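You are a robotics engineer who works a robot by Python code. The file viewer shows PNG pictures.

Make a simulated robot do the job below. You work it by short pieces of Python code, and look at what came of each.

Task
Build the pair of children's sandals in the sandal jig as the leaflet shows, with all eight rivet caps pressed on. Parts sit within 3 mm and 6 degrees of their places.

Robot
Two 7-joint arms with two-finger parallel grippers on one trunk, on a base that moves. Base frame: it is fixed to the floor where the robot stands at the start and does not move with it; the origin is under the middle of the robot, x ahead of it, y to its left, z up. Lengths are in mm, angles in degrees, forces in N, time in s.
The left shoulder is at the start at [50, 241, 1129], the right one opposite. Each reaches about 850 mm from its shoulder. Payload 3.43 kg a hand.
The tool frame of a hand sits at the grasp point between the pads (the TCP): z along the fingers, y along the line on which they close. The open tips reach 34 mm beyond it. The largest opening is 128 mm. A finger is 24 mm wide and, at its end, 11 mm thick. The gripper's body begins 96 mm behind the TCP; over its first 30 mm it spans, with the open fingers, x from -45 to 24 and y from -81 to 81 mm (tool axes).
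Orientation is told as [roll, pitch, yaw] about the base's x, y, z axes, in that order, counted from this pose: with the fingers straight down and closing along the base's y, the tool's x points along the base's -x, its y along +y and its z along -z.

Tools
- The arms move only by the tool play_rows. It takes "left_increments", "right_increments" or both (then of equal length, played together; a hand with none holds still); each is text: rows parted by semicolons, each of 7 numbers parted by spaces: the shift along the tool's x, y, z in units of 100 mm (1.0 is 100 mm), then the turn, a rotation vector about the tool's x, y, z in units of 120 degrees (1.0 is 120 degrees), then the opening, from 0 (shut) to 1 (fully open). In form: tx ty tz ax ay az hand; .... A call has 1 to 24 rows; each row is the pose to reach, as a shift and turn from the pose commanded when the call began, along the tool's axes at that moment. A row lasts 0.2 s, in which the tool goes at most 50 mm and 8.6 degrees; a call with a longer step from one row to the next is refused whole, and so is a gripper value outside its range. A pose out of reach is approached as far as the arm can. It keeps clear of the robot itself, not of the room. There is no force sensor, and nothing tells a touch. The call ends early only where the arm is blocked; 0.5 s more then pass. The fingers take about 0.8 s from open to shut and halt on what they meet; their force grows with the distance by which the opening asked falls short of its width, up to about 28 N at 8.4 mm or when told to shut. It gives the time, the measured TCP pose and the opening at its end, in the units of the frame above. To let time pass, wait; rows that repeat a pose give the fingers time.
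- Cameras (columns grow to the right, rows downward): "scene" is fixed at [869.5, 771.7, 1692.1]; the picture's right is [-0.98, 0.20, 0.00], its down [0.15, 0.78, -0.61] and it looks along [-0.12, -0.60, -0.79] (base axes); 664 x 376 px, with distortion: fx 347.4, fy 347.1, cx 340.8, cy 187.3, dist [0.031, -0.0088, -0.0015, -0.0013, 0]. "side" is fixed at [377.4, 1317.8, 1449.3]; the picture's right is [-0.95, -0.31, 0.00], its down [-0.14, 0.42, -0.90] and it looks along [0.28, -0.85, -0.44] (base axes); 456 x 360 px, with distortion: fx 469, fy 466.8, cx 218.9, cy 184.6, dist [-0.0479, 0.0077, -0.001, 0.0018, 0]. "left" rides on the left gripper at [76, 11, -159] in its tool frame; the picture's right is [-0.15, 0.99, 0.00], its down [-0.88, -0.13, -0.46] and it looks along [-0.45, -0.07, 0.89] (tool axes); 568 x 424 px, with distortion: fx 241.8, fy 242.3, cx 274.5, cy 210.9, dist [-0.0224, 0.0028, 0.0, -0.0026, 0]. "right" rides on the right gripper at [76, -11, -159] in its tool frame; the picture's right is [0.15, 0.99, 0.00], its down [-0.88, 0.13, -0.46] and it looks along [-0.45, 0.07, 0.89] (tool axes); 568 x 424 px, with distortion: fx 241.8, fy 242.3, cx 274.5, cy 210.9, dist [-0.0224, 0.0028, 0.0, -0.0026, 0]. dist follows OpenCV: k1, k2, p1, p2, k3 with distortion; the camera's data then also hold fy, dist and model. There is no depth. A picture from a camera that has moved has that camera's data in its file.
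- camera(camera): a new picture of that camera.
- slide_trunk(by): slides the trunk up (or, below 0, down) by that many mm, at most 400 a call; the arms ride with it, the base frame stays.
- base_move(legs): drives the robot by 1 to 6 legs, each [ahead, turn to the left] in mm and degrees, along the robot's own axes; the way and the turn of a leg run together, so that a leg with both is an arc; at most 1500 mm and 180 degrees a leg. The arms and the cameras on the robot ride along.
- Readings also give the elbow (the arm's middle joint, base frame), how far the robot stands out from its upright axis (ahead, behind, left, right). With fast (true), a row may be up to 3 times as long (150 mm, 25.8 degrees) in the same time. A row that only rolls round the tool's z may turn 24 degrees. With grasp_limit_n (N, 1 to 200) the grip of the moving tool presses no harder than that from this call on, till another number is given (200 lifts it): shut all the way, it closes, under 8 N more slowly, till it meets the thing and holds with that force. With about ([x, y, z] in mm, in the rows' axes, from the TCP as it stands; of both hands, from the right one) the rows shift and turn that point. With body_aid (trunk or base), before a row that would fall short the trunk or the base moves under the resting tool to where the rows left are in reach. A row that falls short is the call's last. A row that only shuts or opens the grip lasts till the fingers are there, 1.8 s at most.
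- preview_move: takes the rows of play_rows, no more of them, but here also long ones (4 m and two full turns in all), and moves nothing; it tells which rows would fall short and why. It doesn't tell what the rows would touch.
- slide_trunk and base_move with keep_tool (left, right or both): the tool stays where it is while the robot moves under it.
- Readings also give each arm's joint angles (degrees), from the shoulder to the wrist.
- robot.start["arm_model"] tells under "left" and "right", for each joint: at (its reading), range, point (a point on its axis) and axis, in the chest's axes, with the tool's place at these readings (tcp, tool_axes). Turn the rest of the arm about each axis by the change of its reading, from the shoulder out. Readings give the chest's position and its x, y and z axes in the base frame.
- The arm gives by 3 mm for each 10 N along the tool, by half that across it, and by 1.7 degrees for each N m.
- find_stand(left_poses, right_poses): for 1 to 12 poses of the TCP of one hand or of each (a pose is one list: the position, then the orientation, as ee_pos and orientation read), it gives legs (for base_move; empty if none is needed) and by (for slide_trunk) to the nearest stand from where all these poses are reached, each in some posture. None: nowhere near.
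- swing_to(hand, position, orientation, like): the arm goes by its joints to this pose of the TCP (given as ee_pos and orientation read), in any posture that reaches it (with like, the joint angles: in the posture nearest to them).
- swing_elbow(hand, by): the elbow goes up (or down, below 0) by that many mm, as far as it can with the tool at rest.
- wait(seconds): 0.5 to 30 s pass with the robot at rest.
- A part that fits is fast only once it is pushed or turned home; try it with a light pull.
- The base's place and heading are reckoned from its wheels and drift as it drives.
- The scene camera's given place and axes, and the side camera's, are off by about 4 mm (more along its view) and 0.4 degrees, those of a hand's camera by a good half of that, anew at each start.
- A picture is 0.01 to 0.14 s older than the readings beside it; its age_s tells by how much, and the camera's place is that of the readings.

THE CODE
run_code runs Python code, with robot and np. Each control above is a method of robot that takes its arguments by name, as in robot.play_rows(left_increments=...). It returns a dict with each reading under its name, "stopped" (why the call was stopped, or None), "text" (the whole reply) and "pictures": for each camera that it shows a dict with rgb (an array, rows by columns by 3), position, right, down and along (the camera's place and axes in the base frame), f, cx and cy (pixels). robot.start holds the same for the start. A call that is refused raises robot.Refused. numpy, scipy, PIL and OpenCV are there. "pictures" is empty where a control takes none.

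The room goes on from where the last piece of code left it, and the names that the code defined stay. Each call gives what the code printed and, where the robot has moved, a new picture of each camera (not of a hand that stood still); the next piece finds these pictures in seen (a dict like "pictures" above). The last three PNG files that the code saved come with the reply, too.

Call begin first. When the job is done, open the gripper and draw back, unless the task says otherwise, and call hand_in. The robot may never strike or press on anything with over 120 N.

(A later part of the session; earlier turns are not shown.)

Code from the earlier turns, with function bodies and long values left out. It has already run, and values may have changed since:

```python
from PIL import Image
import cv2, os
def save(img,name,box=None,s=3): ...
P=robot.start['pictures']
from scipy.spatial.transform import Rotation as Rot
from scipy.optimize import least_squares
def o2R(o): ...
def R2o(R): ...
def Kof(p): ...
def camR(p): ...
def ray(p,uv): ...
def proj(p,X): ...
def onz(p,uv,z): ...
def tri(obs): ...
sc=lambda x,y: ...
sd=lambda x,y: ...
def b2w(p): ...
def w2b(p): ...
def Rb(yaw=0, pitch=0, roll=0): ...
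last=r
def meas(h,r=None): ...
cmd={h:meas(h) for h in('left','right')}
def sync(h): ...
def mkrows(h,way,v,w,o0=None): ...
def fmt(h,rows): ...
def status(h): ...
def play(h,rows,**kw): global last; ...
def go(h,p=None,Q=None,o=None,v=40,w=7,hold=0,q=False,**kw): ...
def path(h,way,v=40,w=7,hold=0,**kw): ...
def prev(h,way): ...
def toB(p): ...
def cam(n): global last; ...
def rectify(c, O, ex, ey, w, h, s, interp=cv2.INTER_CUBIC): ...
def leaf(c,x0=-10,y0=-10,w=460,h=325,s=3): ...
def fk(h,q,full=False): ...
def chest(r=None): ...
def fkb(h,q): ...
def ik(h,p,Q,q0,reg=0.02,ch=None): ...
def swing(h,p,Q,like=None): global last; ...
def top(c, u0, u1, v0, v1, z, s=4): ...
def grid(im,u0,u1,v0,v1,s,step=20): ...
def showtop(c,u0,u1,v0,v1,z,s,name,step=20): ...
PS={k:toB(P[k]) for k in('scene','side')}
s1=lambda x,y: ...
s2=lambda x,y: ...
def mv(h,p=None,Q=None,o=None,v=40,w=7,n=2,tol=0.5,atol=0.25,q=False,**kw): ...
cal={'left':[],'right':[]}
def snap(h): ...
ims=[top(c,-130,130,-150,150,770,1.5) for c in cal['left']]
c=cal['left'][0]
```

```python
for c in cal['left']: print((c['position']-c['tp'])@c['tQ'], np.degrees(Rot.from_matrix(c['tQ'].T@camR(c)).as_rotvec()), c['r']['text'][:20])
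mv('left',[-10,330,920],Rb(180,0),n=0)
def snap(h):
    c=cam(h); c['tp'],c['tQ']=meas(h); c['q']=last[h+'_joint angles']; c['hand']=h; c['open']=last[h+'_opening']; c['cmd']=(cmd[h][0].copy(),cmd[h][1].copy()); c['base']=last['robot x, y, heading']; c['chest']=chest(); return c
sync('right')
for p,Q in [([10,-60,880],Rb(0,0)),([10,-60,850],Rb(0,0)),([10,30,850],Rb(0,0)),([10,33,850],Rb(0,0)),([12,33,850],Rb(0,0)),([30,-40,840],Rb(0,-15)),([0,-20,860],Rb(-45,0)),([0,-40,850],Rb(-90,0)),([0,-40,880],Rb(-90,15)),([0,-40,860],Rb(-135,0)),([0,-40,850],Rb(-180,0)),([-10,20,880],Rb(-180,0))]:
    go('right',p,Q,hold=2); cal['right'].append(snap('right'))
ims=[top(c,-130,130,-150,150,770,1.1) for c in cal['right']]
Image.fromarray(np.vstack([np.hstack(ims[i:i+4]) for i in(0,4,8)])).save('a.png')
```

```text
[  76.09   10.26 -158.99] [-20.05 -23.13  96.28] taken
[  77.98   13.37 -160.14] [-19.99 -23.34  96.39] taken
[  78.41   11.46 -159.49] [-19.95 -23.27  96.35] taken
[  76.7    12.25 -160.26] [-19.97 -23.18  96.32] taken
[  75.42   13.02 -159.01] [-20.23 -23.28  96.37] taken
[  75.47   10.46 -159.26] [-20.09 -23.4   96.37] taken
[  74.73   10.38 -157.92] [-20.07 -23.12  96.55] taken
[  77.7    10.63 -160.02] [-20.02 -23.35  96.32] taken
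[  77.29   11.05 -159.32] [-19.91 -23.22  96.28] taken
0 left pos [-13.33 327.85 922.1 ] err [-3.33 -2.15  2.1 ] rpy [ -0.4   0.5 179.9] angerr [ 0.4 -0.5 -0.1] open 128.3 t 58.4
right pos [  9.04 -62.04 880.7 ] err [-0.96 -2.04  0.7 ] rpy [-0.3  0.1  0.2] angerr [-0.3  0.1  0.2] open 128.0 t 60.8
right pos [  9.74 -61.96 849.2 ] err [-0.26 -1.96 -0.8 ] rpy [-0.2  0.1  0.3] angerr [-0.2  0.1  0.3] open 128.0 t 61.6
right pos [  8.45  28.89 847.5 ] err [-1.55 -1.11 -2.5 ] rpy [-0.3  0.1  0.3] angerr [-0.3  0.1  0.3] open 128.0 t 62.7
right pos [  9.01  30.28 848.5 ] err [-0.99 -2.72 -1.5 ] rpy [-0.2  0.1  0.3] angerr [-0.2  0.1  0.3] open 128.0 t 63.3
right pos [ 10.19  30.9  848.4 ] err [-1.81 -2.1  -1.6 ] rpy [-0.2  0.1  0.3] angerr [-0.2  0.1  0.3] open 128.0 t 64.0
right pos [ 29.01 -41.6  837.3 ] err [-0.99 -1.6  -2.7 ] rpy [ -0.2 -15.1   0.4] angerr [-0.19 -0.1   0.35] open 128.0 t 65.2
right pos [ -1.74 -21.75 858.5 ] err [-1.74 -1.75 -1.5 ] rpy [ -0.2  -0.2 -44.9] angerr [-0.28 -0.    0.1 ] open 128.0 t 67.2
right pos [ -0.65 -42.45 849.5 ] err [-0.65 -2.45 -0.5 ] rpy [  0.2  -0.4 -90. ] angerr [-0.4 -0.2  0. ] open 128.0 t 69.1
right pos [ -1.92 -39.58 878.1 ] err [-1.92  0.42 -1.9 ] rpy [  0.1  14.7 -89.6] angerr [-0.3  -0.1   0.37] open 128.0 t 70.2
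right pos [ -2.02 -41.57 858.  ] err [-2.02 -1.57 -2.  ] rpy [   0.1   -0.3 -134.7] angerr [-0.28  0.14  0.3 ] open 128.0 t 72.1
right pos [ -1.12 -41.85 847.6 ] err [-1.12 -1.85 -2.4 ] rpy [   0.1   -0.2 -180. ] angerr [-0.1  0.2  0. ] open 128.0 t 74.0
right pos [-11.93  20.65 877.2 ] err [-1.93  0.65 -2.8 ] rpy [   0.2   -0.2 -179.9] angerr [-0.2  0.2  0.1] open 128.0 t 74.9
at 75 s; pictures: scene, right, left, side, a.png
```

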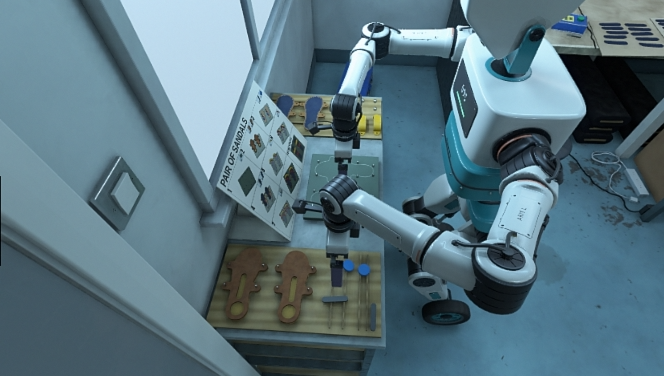

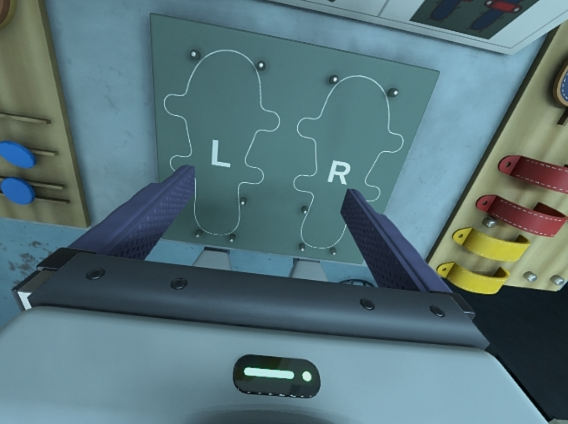

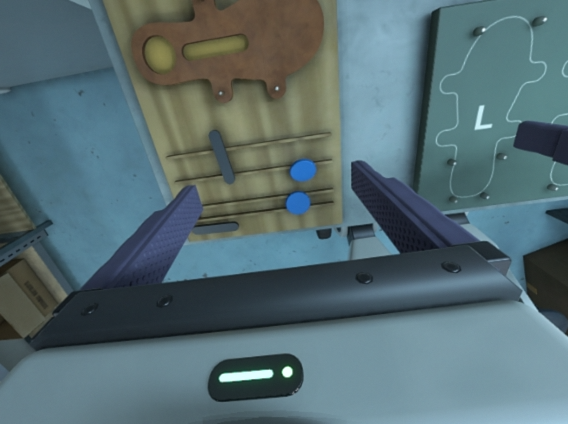

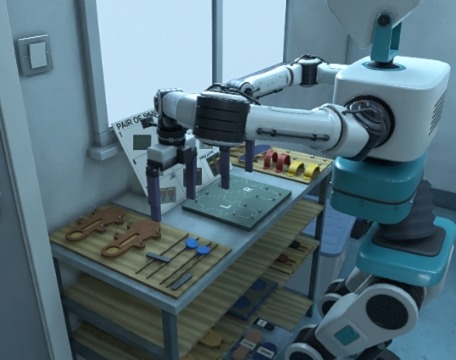

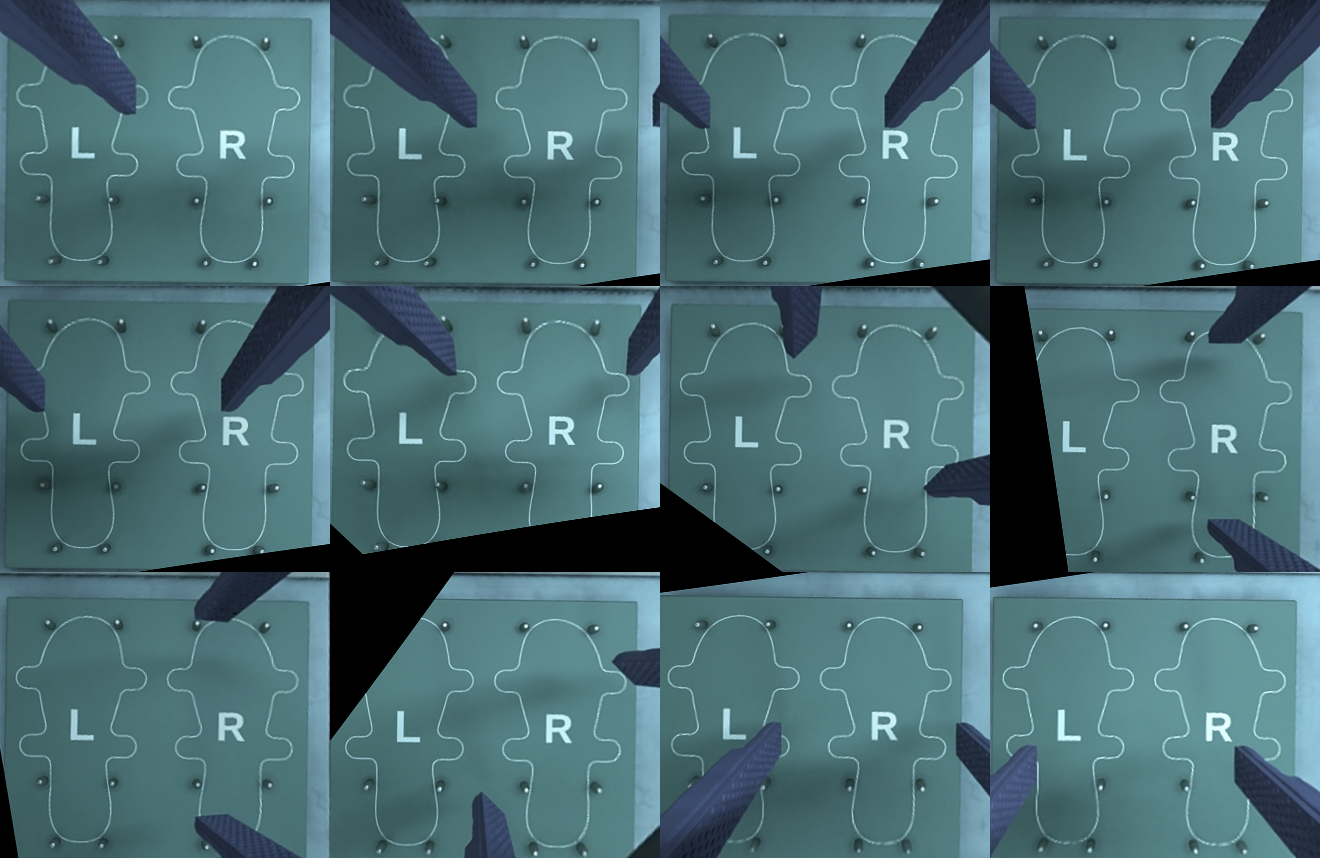

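```python
def gmask(h,op=128):
    m=np.full((424,568),255,np.uint8)
    if h=='left':
        polys=[[(0,330),(50,295),(75,283),(95,262),(150,208),(175,200),(192,180),(200,182),(207,207),(170,282),(380,255),(346,195),(346,158),(360,155),(400,175),(470,228),(500,238),(568,240),(568,424),(0,424)]]
    else:
        polys=[[(0,280),(35,258),(60,240),(140,180),(165,174),(185,160),(198,162),(200,198),(152,257),(378,283),(336,212),(344,184),(358,185),(400,222),(450,280),(475,295),(500,340),(568,380),(568,424),(0,424)]]
    cv2.fillPoly(m,[np.array(p,np.int32) for p in polys],0); m[:2]=0;m[:,:2]=0;m[:,-2:]=0
    return m
def setpose(c,pos,R):
    d=dict(c); d['position']=np.array(pos); d['right'],d['down'],d['along']=R[:,0],R[:,1],R[:,2]; return d
def white(c):
    g=c['rgb'].astype(np.float32).mean(2)
    op=cv2.morphologyEx(cv2.GaussianBlur(g,(0,0),0.6),cv2.MORPH_OPEN,np.ones((11,11),np.uint8))
    return (g-op)/(op+20)
S=3; BOX=(-130,130,-150,150)
def rect1(c,img,z=770,box=BOX,s=S,interp=cv2.INTER_CUBIC):
    return rectify(dict(c,rgb=img),[box[1],box[3],z],[0,-1,0],[-1,0,0],box[3]-box[2],box[1]-box[0],s,interp)
def px2b(xy,z=770,box=BOX,s=S):
    xy=np.array(xy,float).reshape(-1,2); return np.c_[box[1]-(xy[:,1]+.5)/s,box[3]-(xy[:,0]+.5)/s,np.full(len(xy),z)]
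def b2px(X,box=BOX,s=S):
    X=np.array(X,float); X=X.reshape(-1,X.shape[-1]); return np.c_[(box[3]-X[:,1])*s-.5,(box[1]-X[:,0])*s-.5]
allv=cal['left']+cal['right']
for c in allv: c['W']=white(c); c['M']=gmask(c['hand'])
def match(T,I,M,xy,hw,sr,thr=0.75):
    x,y=int(round(xy[0])),int(round(xy[1]))
    if min(x,y)<hw+sr or x+hw+sr>=I.shape[1] or y+hw+sr>=I.shape[0]: return None
    t=T[y-hw:y+hw+1,x-hw:x+hw+1]; im=I[y-hw-sr:y+hw+sr+1,x-hw-sr:x+hw+sr+1]
    R=cv2.matchTemplate(im,t,cv2.TM_CCOEFF_NORMED); j,i=np.unravel_index(R.argmax(),R.shape)
    if R[j,i]<thr or i in(0,2*sr) or j in(0,2*sr): return None
    if M[y+j-sr-hw:y+j-sr+hw+1,x+i-sr-hw:x+i-sr+hw+1].min()<200: return None
    A=np.array([[1,a,b,a*a,a*b,b*b] for b in(-1,0,1) for a in(-1,0,1)],float); k=np.linalg.lstsq(A,R[j-1:j+2,i-1:i+2].ravel(),rcond=None)[0]
    d=-np.linalg.solve([[2*k[3],k[4]],[k[4],2*k[5]]],k[1:3])
    if np.abs(d).max()>1.2: return None
    return np.array([xy[0]+i-sr+d[0],xy[1]+j-sr+d[1]])
T=cv2.GaussianBlur(rect1(cal['left'][5],cal['left'][5]['W']),(0,0),1.5); TM=rect1(cal['left'][5],cal['left'][5]['M'],interp=cv2.INTER_LINEAR)
km=np.zeros_like(TM); km[int((130-62)*S):int((130+48)*S),int(8*S):int(278*S)]=255
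kp=cv2.goodFeaturesToTrack(cv2.GaussianBlur(np.clip(T,0,.3),(0,0),2),60,0.03,22,mask=km,blockSize=17).reshape(-1,2)
kp=np.vstack([kp,[[234,102],[634,102],[640,722]]]).round()
vis=cv2.cvtColor(np.clip(T*500,0,255).astype(np.uint8),cv2.COLOR_GRAY2RGB)
for x,y in kp: cv2.circle(vis,(int(x),int(y)),4,(255,0,0),1)
Image.fromarray(vis).save('a.png'); print(len(kp))
```

```text
54
at 75 s; pictures: a.png
```

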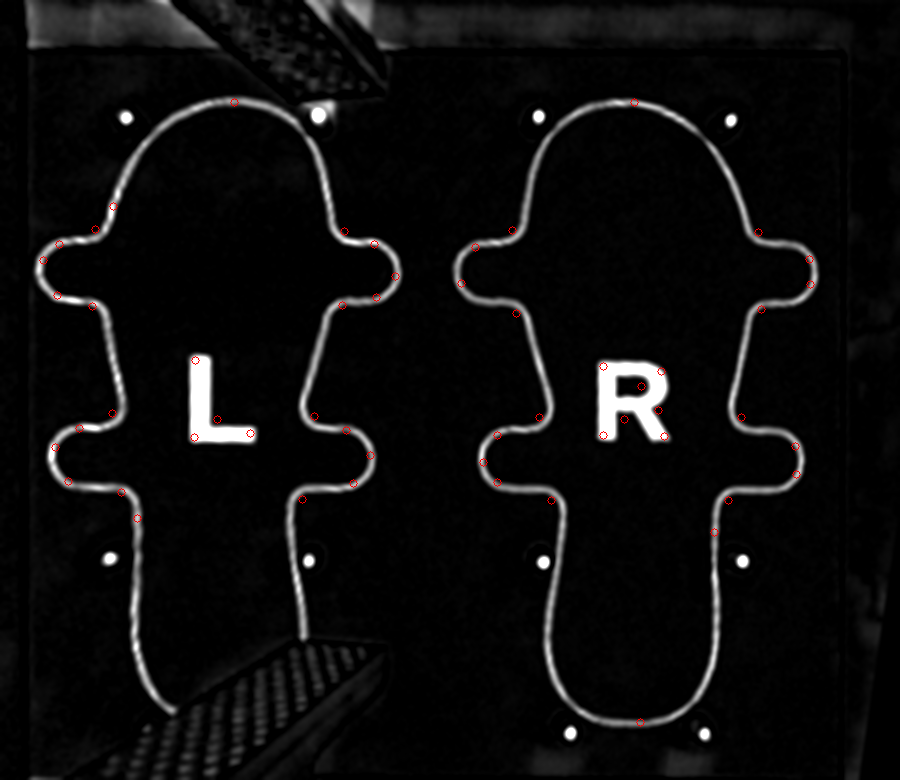

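```python
from scipy.ndimage import map_coordinates, gaussian_filter1d
from scipy.sparse import lil_matrix
def pnp(c,X,uv):
    R=camR(c); p0=c['position']
    def f(x): return (proj(setpose(c,p0+x[:3],R@Rot.from_rotvec(x[3:]/200).as_matrix()),X)-uv).ravel()
    s=least_squares(f,np.zeros(6),loss='soft_l1',f_scale=0.3); x=s.x
    return setpose(c,p0+x[:3],R@Rot.from_rotvec(x[3:]/200).as_matrix()),np.sqrt(np.mean(s.fun**2))
KX=px2b(kp); fit=[]
for c in allv:
    d=c
    for it in range(2):
        I=cv2.GaussianBlur(rect1(d,c['W']),(0,0),1.5); M=rect1(d,c['M'],interp=cv2.INTER_LINEAR)
        ms=[match(T,I,M,k,20,[22,6][it]) if min(k)>45 or it else None for k in kp]; ok=[i for i,m in enumerate(ms) if m is not None]
        d,e=pnp(d,KX[ok],proj(d,px2b([ms[i] for i in ok])))
    fit.append(d)
# curve
Ts=[];Ms=[]
for d in fit: Ts.append(np.where(rect1(d,d['M'],interp=cv2.INTER_LINEAR)>250,rect1(d,d['W']),np.nan))
TT=np.nan_to_num(np.nanmedian(Ts,0)).astype(np.float32)
bw=(cv2.GaussianBlur(TT,(0,0),1)>0.12).astype(np.uint8)
cs,hier=cv2.findContours(bw,cv2.RETR_CCOMP,cv2.CHAIN_APPROX_NONE)
cs=[c_[:,0].astype(float) for c_,h_ in zip(cs,hier[0]) if h_[3]>=0 and len(c_)>1000]; cs.sort(key=lambda a:a[:,0].mean())
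def resample(C,step):
    C=np.vstack([C,C[:1]]); s=np.r_[0,np.cumsum(np.linalg.norm(np.diff(C,axis=0),axis=1))]; t=np.linspace(0,s[-1],int(s[-1]/step),endpoint=False)
    return np.c_[np.interp(t,s,C[:,0]),np.interp(t,s,C[:,1])]
def normals(C):
    t=np.roll(C,-1,0)-np.roll(C,1,0); t/=np.linalg.norm(t,axis=1,keepdims=True); n=np.c_[t[:,1],-t[:,0]]
    return n if (n*(C-C.mean(0))).sum()>0 else -n
curves=[resample(px2b(gaussian_filter1d(c_,3,axis=0,mode='wrap'))[:,:2],2.5) for c_ in cs]
def ridge(d,X,N,rng=2.5):
    t=np.arange(-rng,rng+.01,0.1); T_=np.c_[-N[:,1],N[:,0],np.zeros(len(N))]
    prof=0
    for a in(-0.8,0,0.8):
        pts=X[:,None]+N[:,None]*t[None,:,None]+a*T_[:,None]; uv=proj(d,pts.reshape(-1,3))
        prof=prof+map_coordinates(d['W'],[uv[:,1],uv[:,0]],order=3,mode='constant').reshape(len(X),-1)/3
    mk=map_coordinates(d['M'],[uv[:,1],uv[:,0]],order=0,mode='constant').reshape(len(X),-1).min(1)>0
    w=np.clip(prof-0.5*prof.max(1,keepdims=True),0,None); off=(w*t).sum(1)/(w.sum(1)+1e-9)
    ok=mk&(prof.max(1)>0.12)&(w[:,0]==0)&(w[:,-1]==0)
    return off,ok
def fitlines(d,X,N,off,ok):
    uv=proj(d,X[ok]+N[ok]*off[ok,None]); R=camR(d);p0=d['position']
    nrm=cv2.undistortPoints(uv.reshape(-1,1,2),Kof(d),np.array(d['dist'],float)).reshape(-1,2); nrm=np.c_[nrm,np.ones(len(nrm))]
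    def f(x):
        dd=nrm@(R@Rot.from_rotvec(x[3:]/200).as_matrix()).T; p=p0+x[:3]
        Y=p+dd*((X[ok,2]-p[2])/dd[:,2])[:,None]; return ((Y-X[ok])*N[ok]).sum(1)
    s=least_squares(f,np.zeros(6),loss='soft_l1',f_scale=0.15); x=s.x
    return setpose(d,p0+x[:3],R@Rot.from_rotvec(x[3:]/200).as_matrix()),s.fun
for it in range(12):
    CX=np.c_[np.vstack(curves),np.full(sum(map(len,curves)),770.)]; CN=np.c_[np.vstack([normals(c_) for c_ in curves]),np.zeros(len(CX))]
    res=np.full((len(fit),len(CX)),np.nan)
    for i,d in enumerate(fit):
        off,ok=ridge(d,CX,CN,3 if it<2 else 2.2)
        if it>0: fit[i],r_=fitlines(d,CX,CN,off,ok); res[i,ok]=r_
        else: res[i,ok]=off[ok]
    m=np.nan_to_num(np.nanmedian(res,0)); CX=CX+CN*m[:,None]; n0=len(curves[0]); curves=[CX[:n0,:2],CX[n0:,:2]]
print(np.nanstd(res,1), np.isfinite(res).sum(1))
Image.fromarray(np.clip(TT*500,0,255).astype(np.uint8)).save('a.png')
```

```text
[0.11 0.09 0.07 0.09 0.1  0.11 0.1  0.11 0.13 0.12 0.1  0.1  0.09 0.1  0.08 0.1  0.11 0.13 0.08 0.1  0.12] [459 430 389 426 376 454 423 417 445 423 416 433 434 434 393 433 346 444 429 408 434]
at 75 s; pictures: a.png
```

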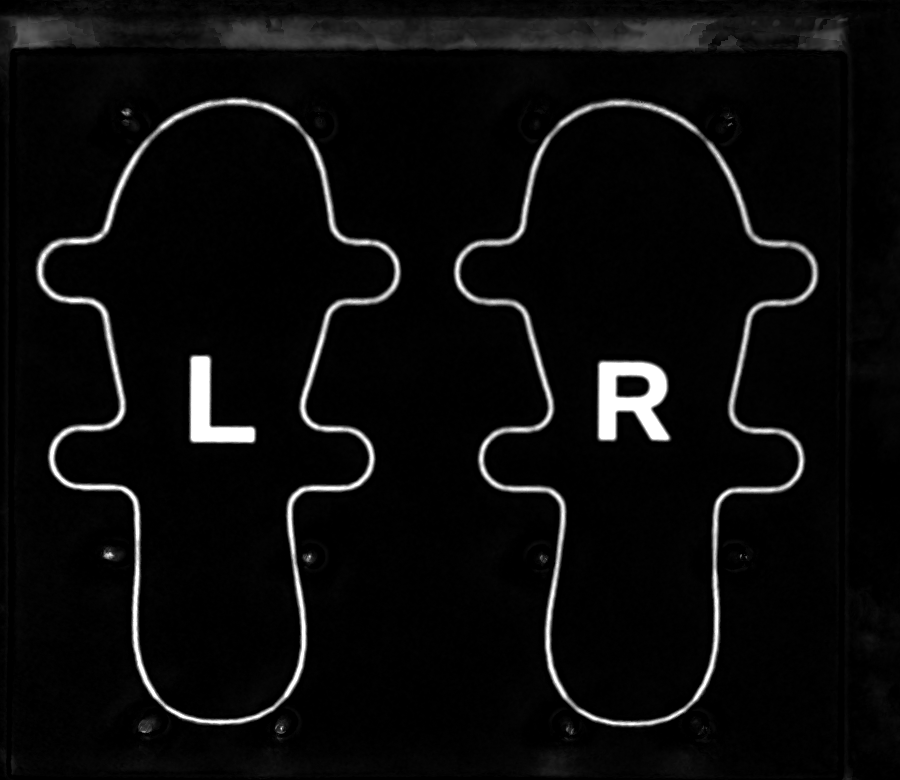

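```python
NOM={}
for h in cal:
    NOM[h]=(np.mean([(c['position']-c['tp'])@c['tQ'] for c in cal[h]],0),Rot.from_matrix([c['tQ'].T@camR(c) for c in cal[h]]).mean().as_matrix())
    print(NOM[h][0], NOM[h][1].T.round(3).tolist())
NOM={'left':(np.array([76.,11,-159]),NOM['left'][1]),'right':(np.array([76.,-11,-159]),NOM['right'][1])}
CN=np.c_[np.vstack([normals(c_) for c_ in curves]),np.zeros(len(CX))]
obsl=[]
for d in fit:
    off,ok=ridge(d,CX,CN,2.2); uv=proj(d,CX[ok]+CN[ok]*off[ok,None])
    nrm=cv2.undistortPoints(uv.reshape(-1,1,2),Kof(d),np.array(d['dist'],float)).reshape(-1,2); obsl.append((np.c_[nrm,np.ones(len(nrm))],ok))
def rv(x): return Rot.from_rotvec(np.array(x)/200).as_matrix()
def drot(A,B): return np.degrees(Rot.from_matrix(A@B.T).as_rotvec())
def unpackH(x): return np.array([[1+x[0]/100,x[1]/100,x[2]],[x[3]/100,1+x[4]/100,x[5]],[x[6]/1e4,x[7]/1e4,1]])
def warp(H,X): Y=np.c_[X[:,:2],np.ones(len(X))]@H.T; return Y[:,:2]/Y[:,2:]
def mount(x,h): k=9+(6 if h=='right' else 0); return NOM[h][0]+x[k:k+3],rv(x[k+3:k+6])@NOM[h][1]
def campose(x,i): y=x[21+6*i:27+6*i]; return fit[i]['position']+y[:3],camR(fit[i])@rv(y[3:])
def tcpof(x,i):
    p,R=campose(x,i); mp,mR=mount(x,fit[i]['hand']); Q=R@mR.T; return p-Q@mp,Q
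def F(x):
    H=unpackH(x); Xw=warp(H,CX); z=770+x[8]; out=[]
    for i,(nrm,ok) in enumerate(obsl):
        p,R=campose(x,i); dd=nrm@R.T; Y=p+dd*((z-p[2])/dd[:,2])[:,None]
        e=((Y[:,:2]-Xw[ok])*CN[ok,:2]).sum(1)/0.25; out.append(e/np.sqrt(np.sqrt(1+e*e)))
        c=allv[i]; tp,Q=tcpof(x,i); out+= [(tp-c['tp'])/0.8,drot(Q,c['tQ'])/0.12]
        Qn=camR(c)@NOM[c['hand']][1].T; out+=[(tp+Q@NOM[c['hand']][0]-c['position'])/0.8,drot(Q,Qn)/0.12]
    out.append(x[9:21]/3)
    return np.concatenate(out)
sol=least_squares(F,np.zeros(21+6*len(fit))); x=sol.x
print('H,z',x[:9]); print('mounts',x[9:15],x[15:21])
cov=np.linalg.inv(sol.jac.T@sol.jac); print('sd',np.sqrt(np.diag(cov))[:21])
for i,c in enumerate(allv):
    tp,Q=tcpof(x,i); Qn=camR(c)@NOM[c['hand']][1].T
    print(c['hand'],'read',tp-c['tp'],drot(Q,c['tQ']),'cam',tp+Q@NOM[c['hand']][0]-c['position'],*(['cmd',tp-c['cmd'][0],drot(Q,c['cmd'][1])] if 'cmd' in c else []))
```

```text
[  76.65   11.43 -159.38] [[-0.146, 0.989, 0.0], [-0.881, -0.13, -0.456], [-0.451, -0.067, 0.89]]
[  76.63  -11.59 -159.68] [[0.146, 0.989, -0.0], [-0.881, 0.13, -0.456], [-0.451, 0.067, 0.89]]
H,z [-4.04  0.63 -2.03 -0.62 -4.03  1.88  0.01 -0.01  7.98]
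mounts [-2.18  0.45  2.67 -0.49 -0.59  1.2 ] [ 2.28  2.99  0.68 -0.26 -0.2  -0.59]
sd [0.29 0.22 0.14 0.22 0.29 0.14 0.01 0.01 1.05 0.27 0.25 1.1  0.11 0.11 0.46 0.27 0.23 1.1  0.09 0.1  0.45]
left read [-0.1  -1.78 -0.38] [0.04 0.06 0.08] cam [ 0.14 -1.27 -0.29]
left read [-0.8   1.37  0.93] [-0.02  0.03 -0.06] cam [ 1.28 -0.84 -0.18]
left read [-0.77 -0.36  0.13] [ 0.01 -0.02  0.  ] cam [ 1.65 -0.84  0.25]
left read [-0.89 -0.29  0.68] [-0.1   0.02  0.02] cam [ 0.56 -0.42 -0.49]
left read [-1.38 -0.03  0.32] [0.12 0.03 0.02] cam [ 0.74 -0.93  0.16]
left read [-0.14  0.5  -0.31] [ 0.04 -0.02  0.  ] cam [-0.72 -0.2  -0.44]
left read [-0.07  0.09 -0.46] [-0.01  0.04 -0.02] cam [ 0.5  -1.21  0.6 ]
left read [ 0.68 -0.14  0.38] [ 0.07  0.06 -0.04] cam [-0.87 -0.74 -0.72]
left read [ 0.28 -0.56  0.04] [ 0.02 -0.02 -0.03] cam [-1.06 -0.6  -0.25]
right read [ 0.13 -0.09  0.11] [ 0.   -0.03  0.07] cam [-0.04  1.56 -0.65] cmd [-0.83 -2.13  0.81] [-0.3   0.07  0.27]
right read [-0.65 -0.61  0.31] [-0.01 -0.06 -0.01] cam [ 0.71 -0.27 -0.1 ] cmd [-0.91 -2.57 -0.49] [-0.21  0.04  0.29]
right read [-0.29 -1.56 -0.03] [ 0.03 -0.   -0.01] cam [ 0.17  0.64 -0.45] cmd [-1.84 -2.67 -2.53] [-0.27  0.1   0.29]
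right read [-0.03  0.43  0.01] [ 0.01 -0.04 -0.03] cam [ 1.67  0.42 -0.48] cmd [-1.02 -2.3  -1.49] [-0.19  0.06  0.27]
right read [-0.27 -0.09  0.11] [ 0.01 -0.05 -0.02] cam [ 0.84  0.45 -1.69] cmd [-2.08 -2.19 -1.49] [-0.19  0.05  0.28]
right read [-0.44  0.94  0.4 ] [ 0.08 -0.09  0.06] cam [0.6  0.5  0.65] cmd [-1.44 -0.66 -2.3 ] [-0.12 -0.19  0.41]
right read [ 0.05  0.46 -0.17] [-0.07 -0.06  0.11] cam [-0.64  0.88 -0.01] cmd [-1.68 -1.29 -1.67] [-0.35 -0.06  0.21]
right read [-1.18  1.39 -0.53] [ 0.07 -0.   -0.01] cam [-0.3   0.63 -0.41] cmd [-1.83 -1.06 -1.03] [-0.33 -0.2  -0.01]
right read [0.33 0.31 0.69] [ 0.    0.07 -0.03] cam [ 1.28 -0.2  -0.43] cmd [-1.59  0.73 -1.21] [-0.3  -0.02  0.34]
right read [-0.72  0.92  0.68] [ 0.05 -0.11 -0.02] cam [ 0.21 -0.75 -0.79] cmd [-2.73 -0.65 -1.32] [-0.23  0.03  0.28]
right read [-0.75  1.14  1.14] [ 0.02 -0.05  0.  ] cam [-0.78 -0.03  0.42] cmd [-1.87 -0.71 -1.26] [-0.08  0.15  0.  ]
right read [ 0.78 -0.49  1.38] [ 0.   -0.08 -0.01] cam [ 0.29  1.66 -0.11] cmd [-1.15  0.15 -1.42] [-0.2   0.12  0.09]
at 75 s; pictures: none, as the robot has not moved
```

```python
MOUNT={h:mount(x,h) for h in cal}
Hh=unpackH(x); ZJ=770+x[8]
CXo=CX.copy(); CX=np.c_[warp(Hh,CXo),np.full(len(CXo),ZJ)]; curves=[CX[:n0,:2],CX[n0:,:2]]
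CN=np.c_[np.vstack([normals(c_) for c_ in curves]),np.zeros(len(CX))]
calfit=[setpose(fit[i],*campose(x,i)) for i in range(len(fit))]
def shiftcmd(h,dp,dr=(0,0,0)): cmd[h]=(cmd[h][0]+np.array(dp),Rot.from_rotvec(np.radians(dr)).as_matrix()@cmd[h][1])
shiftcmd('right',[-1.5,-1.3,-1.3],[-0.23,0,0.24])
def toolcam(c,h): return setpose(c,*MOUNT[h])
def fmask(c,h,op):
    m=np.full((424,568),255,np.uint8); tc=toolcam(c,h)
    for s in(1,-1):
        pts=[[x_,s*(op/2+y_),z_] for z_,ys,xs in[(36,(-2,12),(-14,14)),(-5,(-2,19),(-15,15)),(-96,(-2,27),(-16,16))] for x_ in xs for y_ in ys]
        cv2.fillConvexPoly(m,cv2.convexHull(proj(tc,pts).astype(np.int32)),0)
    body=[(0,298),(480,238),(568,236),(568,424),(0,424)] if h=='left' else [(0,240),(65,243),(470,290),(568,330),(568,424),(0,424)]
    cv2.fillPoly(m,[np.array(body,np.int32)],0); m[:2]=0;m[:,:2]=0;m[:,-2:]=0
    return m
def look(h):
    c=snap(h); c['rawpos']=c['position']; c['rawR']=camR(c); p,Q=cmd[h]
    c=setpose(c,p+Q@MOUNT[h][0],Q@MOUNT[h][1]); c['M']=fmask(c,h,c['open']); return c
def tcp_from(c):
    mp,mR=MOUNT[c['hand']]; Q=camR(c)@mR.T; return c['position']-Q@mp,Q
def locate(c,r0=3.5):
    d=dict(c); d['W']=white(c)
    for rr in(r0,2.5,2.2):
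        off,ok=ridge(d,CX,CN,rr); d,r_=fitlines(d,CX,CN,off,ok)
    d['rms']=(float(np.median(np.abs(r_)).round(3)),int(ok.sum())); return d
go('right',[0,-20,870],Rb(-90,0),q=True)
go('right',[10,-62,840],Rb(0,0),o=0,hold=4)
tt=[]
for z in [825,819,816,814.5,813,812,811,810,809]:
    go('right',[10,-62,z],hold=2,q=True); c=look('right'); d=locate(c); p,Q=tcp_from(d); tt.append(d)
    print(z,p-cmd['right'][0],drot(Q,cmd['right'][1]),d['rms'],'read',meas('right')[0]-cmd['right'][0],c['open'])
    if len(tt)>1 and p[2]-z-(tcp_from(tt[0])[0][2]-825)>1.6: break
go('right',[10,-62,840])
im=d['rgb'].copy(); im[d['M']==0]//=2; save(im,'a.png',None,2)
```

```text
right pos [  8.92 -62.38 838.7 ] err [-1.08 -0.38 -1.3 ] rpy [ 0.2 -0.2  0.1] angerr [ 0.2 -0.2  0.1] open 0.0 t 81.5
825 [-0.46  0.42 -0.1 ] [ 0.03 -0.22  0.09] (0.048, 436) read [-1.14  0.64 -0.1 ] 0.0
819 [-0.51  0.43 -0.05] [ 0.08 -0.18  0.08] (0.043, 435) read [ 0.76  0.1  -1.3 ] 0.0
816 [-0.54 -0.41 -0.8 ] [ 0.07 -0.22  0.07] (0.041, 435) read [-0.36  0.43 -1.  ] 0.0
814.5 [-0.55 -0.48 -0.46] [ 0.08 -0.2   0.06] (0.039, 434) read [-0.54 -1.27 -0.8 ] 0.0
813 [-0.54 -0.4  -0.01] [ 0.07 -0.19  0.08] (0.039, 434) read [ 0.04  1.67 -0.1 ] 0.0
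812 [-0.51 -0.36  0.43] [ 0.06 -0.17  0.07] (0.042, 433) read [0.12 0.56 0.1 ] 0.0
811 [-0.49 -0.35  1.42] [ 0.05 -0.15  0.08] (0.041, 432) read [0.12 0.56 1.1 ] 0.0
810 [-0.47 -0.34  2.41] [ 0.04 -0.12  0.08] (0.041, 432) read [0.12 0.56 2.1 ] 0.0
right pos [  9.65 -60.43 840.  ] err [-0.35  1.57 -0.  ] rpy [ 0.2 -0.2  0. ] angerr [ 0.2 -0.2  0. ] open 0.0 t 87.8
at 88 s; pictures: scene, right, side, a.png
```

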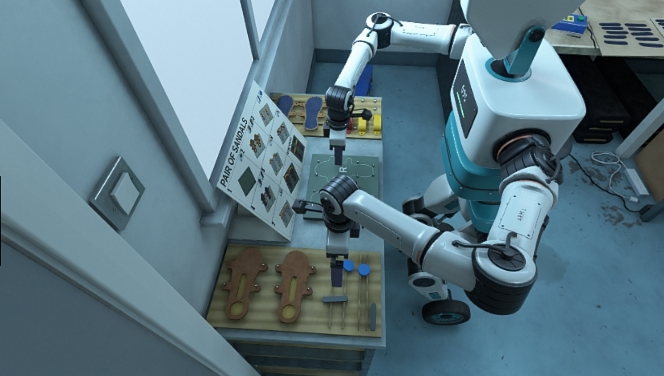

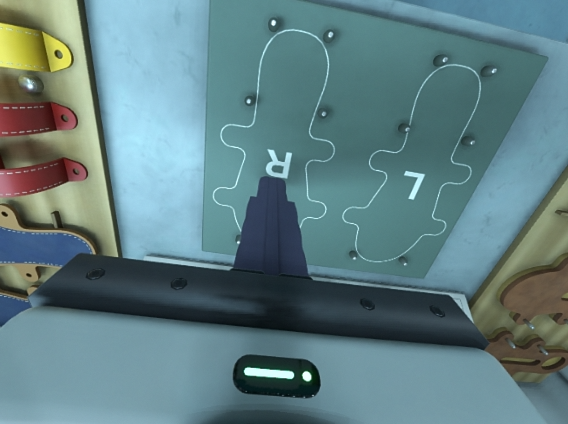

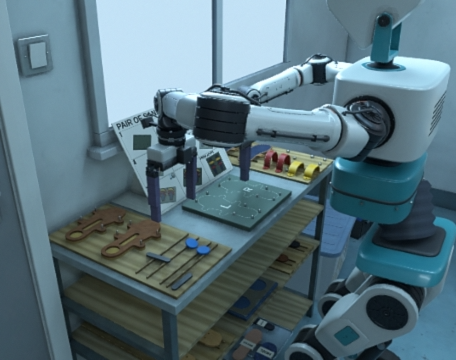

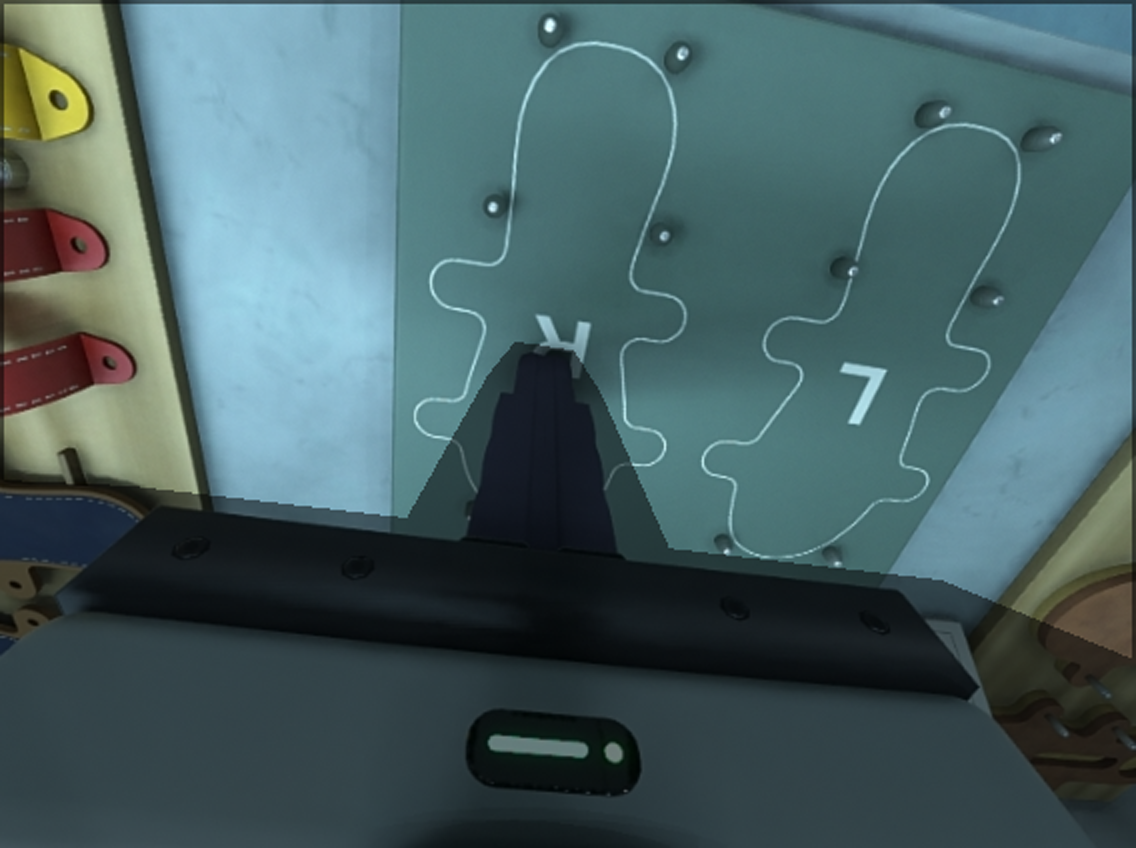

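```python
go('right',[10,-62,900],o=1,q=True); go('right',[-20,-380,950])
sync('left')
go('left',[0,70,870],Rb(180,0),q=True)
go('left',[0,70,845],Rb(180,0),o=0,hold=4)
c=look('left'); d=locate(c,5); p,Q=tcp_from(d); print(p-cmd['left'][0],drot(Q,cmd['left'][1]),d['rms'])
cmd['left']=(p,Q)
tt=[]
for z in [825,818,815,813,812,811,810,809,808]:
    go('left',[0,70,z],Rb(180,0),hold=2,q=True); c=look('left'); d=locate(c); p,Q=tcp_from(d); tt.append(d)
    print(z,p-cmd['left'][0],drot(Q,cmd['left'][1]),d['rms'],'read',meas('left')[0]-cmd['left'][0],c['open'])
    if len(tt)>1 and p[2]-z-(tcp_from(tt[0])[0][2]-825)>1.6: break
go('left',[0,70,845])
im=d['rgb'].copy(); save(im,'a.png',None,2)
```

```text
right pos [ -19.83 -379.56  947.8 ] err [ 0.17  0.44 -2.2 ] rpy [ 0.1 -0.2  0.1] angerr [ 0.1 -0.2  0.1] open 128.2 t 91.4
left pos [  2.22  71.92 846.  ] err [2.22 1.92 1.  ] rpy [   0.2   -0.1 -179.9] angerr [-0.2  0.1  0.1] open 0.2 t 95.2
[1.77 0.27 1.22] [-0.19  0.06  0.1 ] (0.052, 384)
825 [1.98 0.13 0.34] [-0.18  0.09  0.15] (0.045, 362) read [1.63 0.63 0.8 ] 0.2
818 [ 1.14  0.66 -0.27] [-0.18  0.07  0.12] (0.035, 357) read [2.09 0.85 0.2 ] 0.2
815 [1.13 0.66 0.  ] [-0.18  0.06  0.12] (0.034, 354) read [1.27 0.84 0.2 ] 0.2
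813 [ 1.03  0.68 -0.16] [-0.19  0.05  0.12] (0.037, 352) read [1.84 1.82 0.6 ] 0.2
812 [ 1.06  0.68 -0.16] [-0.19  0.05  0.11] (0.038, 351) read [ 1.42  0.26 -0.3 ] 0.2
811 [1.01 0.63 0.79] [-0.17  0.02  0.11] (0.039, 351) read [1.32 0.23 0.6 ] 0.2
810 [0.98 0.48 1.78] [ 0.06 -0.04  0.15] (0.037, 351) read [1.37 0.04 1.6 ] 0.2
809 [0.98 0.47 2.77] [ 0.05 -0.04  0.14] (0.037, 351) read [1.37 0.04 2.6 ] 0.2
left pos [  1.36  70.87 844.8 ] err [ 1.36  0.87 -0.2 ] rpy [   0.1    0.  -179.9] angerr [-0.1 -0.   0.1] open 0.2 t 101.5
at 101 s; pictures: scene, right, left, side, a.png
```

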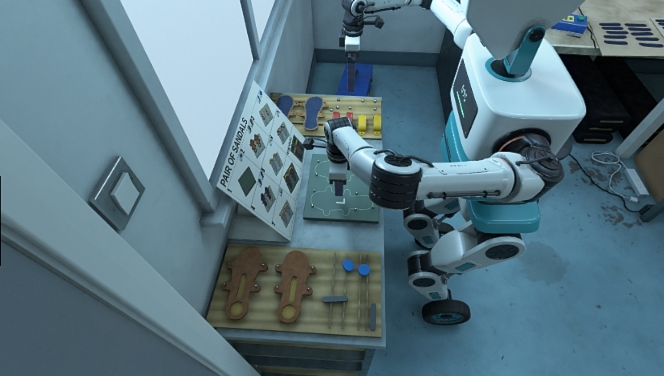

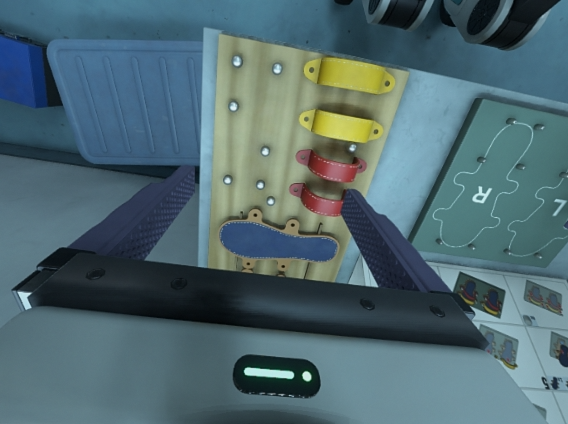

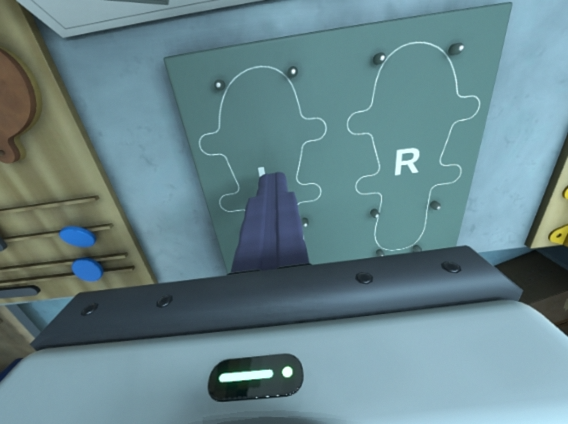

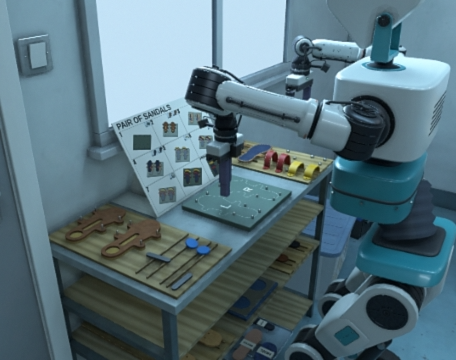

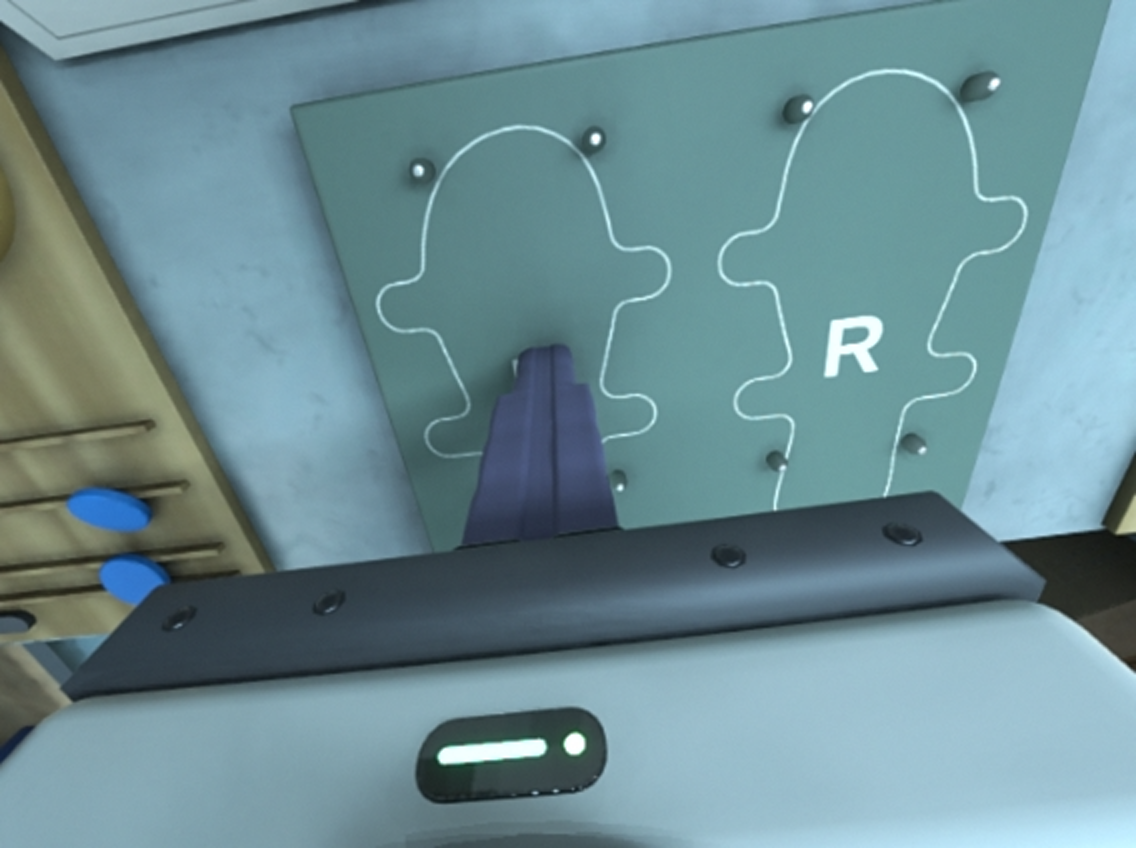

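```python
go('left',[0,70,830],hold=2,q=True)
for dp in [(0,0),(-.5,0),(-1,0),(-2,0),(-3,0),(-2.5,0),(-2,0),(-1,0),(0,0),(0,.5),(0,1),(0,2),(0,3),(0,2.5),(0,2),(0,1),(0,0)]:
    go('left',[dp[0],70+dp[1],830],hold=2,q=True); c=look('left'); d=locate(c); p,Q=tcp_from(d)
    print(dp,p-[0,70,830],drot(Q,cmd['left'][1]),c['chest'][0],c['q'])
r_=robot.wait(seconds=2); c=look('left'); d=locate(c); p,Q=tcp_from(d);print(p-[0,70,830],drot(Q,cmd['left'][1]))
```

```text
(0, 0) [ 1.83  0.4  -0.41] [-0.   -0.01  0.13] [-452.32   -5.87 1135.9 ] [102.3, 18.1, -118.7, 94.1, -79.0, 64.8, 69.9]
(-0.5, 0) [ 0.84  0.34 -0.36] [-0.01 -0.02  0.14] [-452.32   -5.87 1135.9 ] [102.3, 18.2, -118.7, 94.3, -79.1, 64.8, 70.1]
(-1, 0) [-0.15  0.29 -0.35] [-0.02 -0.01  0.13] [-452.32   -5.87 1135.9 ] [102.4, 18.2, -118.7, 94.6, -79.2, 64.7, 70.3]
(-2, 0) [-1.14  0.25 -0.31] [-0.03 -0.02  0.14] [-452.32   -5.87 1135.9 ] [102.4, 18.3, -118.8, 94.8, -79.2, 64.7, 70.5]
(-3, 0) [-2.09  0.21 -0.24] [-0.02 -0.02  0.14] [-452.32   -5.87 1135.9 ] [102.5, 18.3, -118.8, 95.1, -79.3, 64.7, 70.6]
(-2.5, 0) [-2.02  0.26 -0.2 ] [-0.02 -0.01  0.14] [-452.32   -5.87 1135.9 ] [102.5, 18.3, -118.8, 95.1, -79.3, 64.7, 70.6]
(-2, 0) [-1.03  0.33 -0.26] [-0.03 -0.    0.14] [-452.32   -5.87 1135.9 ] [102.4, 18.3, -118.7, 94.8, -79.2, 64.7, 70.4]
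(-1, 0) [ 0.    0.36 -0.23] [-0.01 -0.    0.13] [-452.32   -5.87 1135.9 ] [102.4, 18.2, -118.7, 94.5, -79.1, 64.8, 70.2]
(0, 0) [ 0.99  0.41 -0.26] [-0.01 -0.    0.14] [-452.32   -5.87 1135.9 ] [102.3, 18.2, -118.7, 94.3, -79.1, 64.8, 70.0]
(0, 0.5) [ 0.88  0.34 -0.3 ] [-0.01 -0.01  0.13] [-452.32   -5.87 1135.9 ] [102.3, 18.2, -118.7, 94.3, -79.1, 64.8, 70.0]
(0, 1) [ 0.81  1.33 -0.31] [-0.01 -0.01  0.13] [-452.34   -5.77 1135.9 ] [102.3, 18.4, -118.7, 94.4, -79.1, 64.8, 70.0]
(0, 2) [ 0.92  1.39 -0.22] [-0.01 -0.03  0.14] [-452.32   -5.87 1135.9 ] [102.3, 18.4, -118.7, 94.4, -79.1, 64.8, 70.0]
(0, 3) [ 0.87  2.45 -1.29] [-0.03 -0.02  0.14] [-452.32   -5.87 1135.9 ] [102.2, 18.5, -118.8, 94.5, -79.3, 64.7, 69.9]
(0, 2.5) [ 0.79  2.33 -0.3 ] [-0.02 -0.02  0.12] [-452.41   -5.9  1135.9 ] [102.3, 18.5, -118.7, 94.5, -79.2, 64.8, 69.9]
(0, 2) [ 1.05  1.43 -0.15] [-0.01 -0.02  0.16] [-452.32   -5.87 1135.9 ] [102.3, 18.4, -118.7, 94.4, -79.1, 64.9, 70.0]
(0, 1) [ 1.06  0.37 -0.22] [-0.   -0.01  0.14] [-452.32   -5.87 1135.9 ] [102.3, 18.2, -118.6, 94.3, -79.1, 64.9, 70.0]
(0, 0) [ 0.98  0.35 -0.27] [-0.01 -0.01  0.13] [-452.32   -5.87 1135.9 ] [102.3, 18.2, -118.6, 94.3, -79.1, 64.9, 70.0]
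[ 1.02  0.4  -0.24] [-0.01 -0.01  0.14]
at 116 s; pictures: scene, left, side
```

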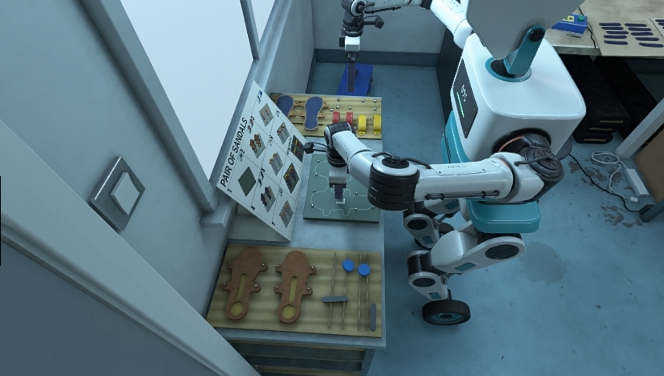

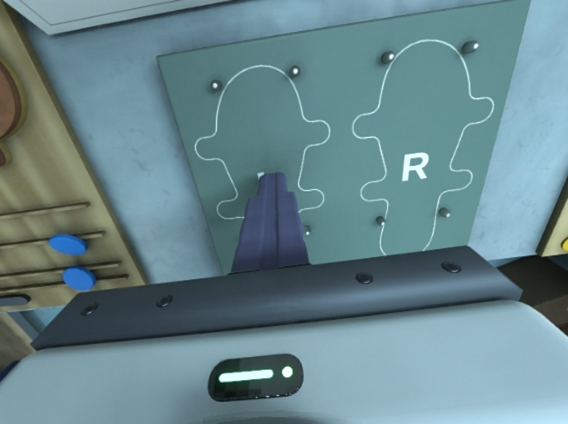

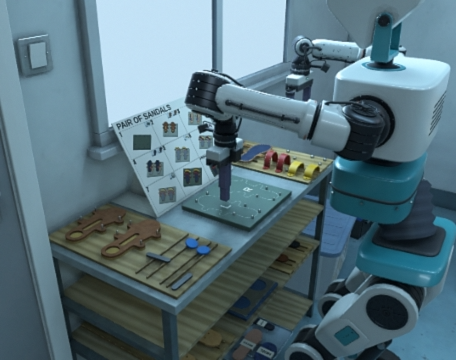

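```python
shiftcmd('left',[1.1,0.1,-0.3],[-0.05,0,0.13])
go('left',[0,70,900],Rb(180,0),o=1,q=True)
go('left',[30,340,900],Rb(135,0),q=True)
SV=[]
for p,Q in [([110,400,850],Rb(90,0)),([110,345,850],Rb(90,0)),([60,345,850],Rb(180,0)),([60,345,850],Rb(135,0)),([110,355,850],Rb(20,0))]:
    go('left',p,Q,hold=2); SV.append(look('left'))
ims=[grid(top(c,40,190,245,475,778,2.6),40,190,245,475,2.6) for c in SV]
Image.fromarray(np.vstack([np.hstack(ims[0:2]),np.hstack(ims[2:4]),np.hstack([ims[4],ims[4]*0])])).save('a.png')
```

```text
left pos [111.35 399.95 850.1 ] err [ 1.35 -0.05  0.1 ] rpy [-0.1 -0.1 89.8] angerr [ 0.1 -0.1 -0.2] open 127.7 t 121.2
left pos [111.74 345.67 851.1 ] err [1.74 0.67 1.1 ] rpy [-0.2 -0.2 89.8] angerr [ 0.2 -0.2 -0.2] open 127.7 t 122.2
left pos [ 61.73 345.58 849.9 ] err [ 1.73  0.58 -0.1 ] rpy [   0.    -0.1 -179.9] angerr [-0.   0.1  0.1] open 127.7 t 125.2
left pos [ 60.24 344.56 850.1 ] err [ 0.24 -0.44  0.1 ] rpy [ -0.2  -0.1 134.8] angerr [ 0.21 -0.07 -0.2 ] open 127.7 t 127.1
left pos [109.99 354.72 850.9 ] err [-0.01 -0.28  0.9 ] rpy [ 0.1 -0.1 20. ] angerr [ 0.13 -0.06  0.  ] open 127.7 t 131.4
at 131 s; pictures: scene, left, side, a.png
```

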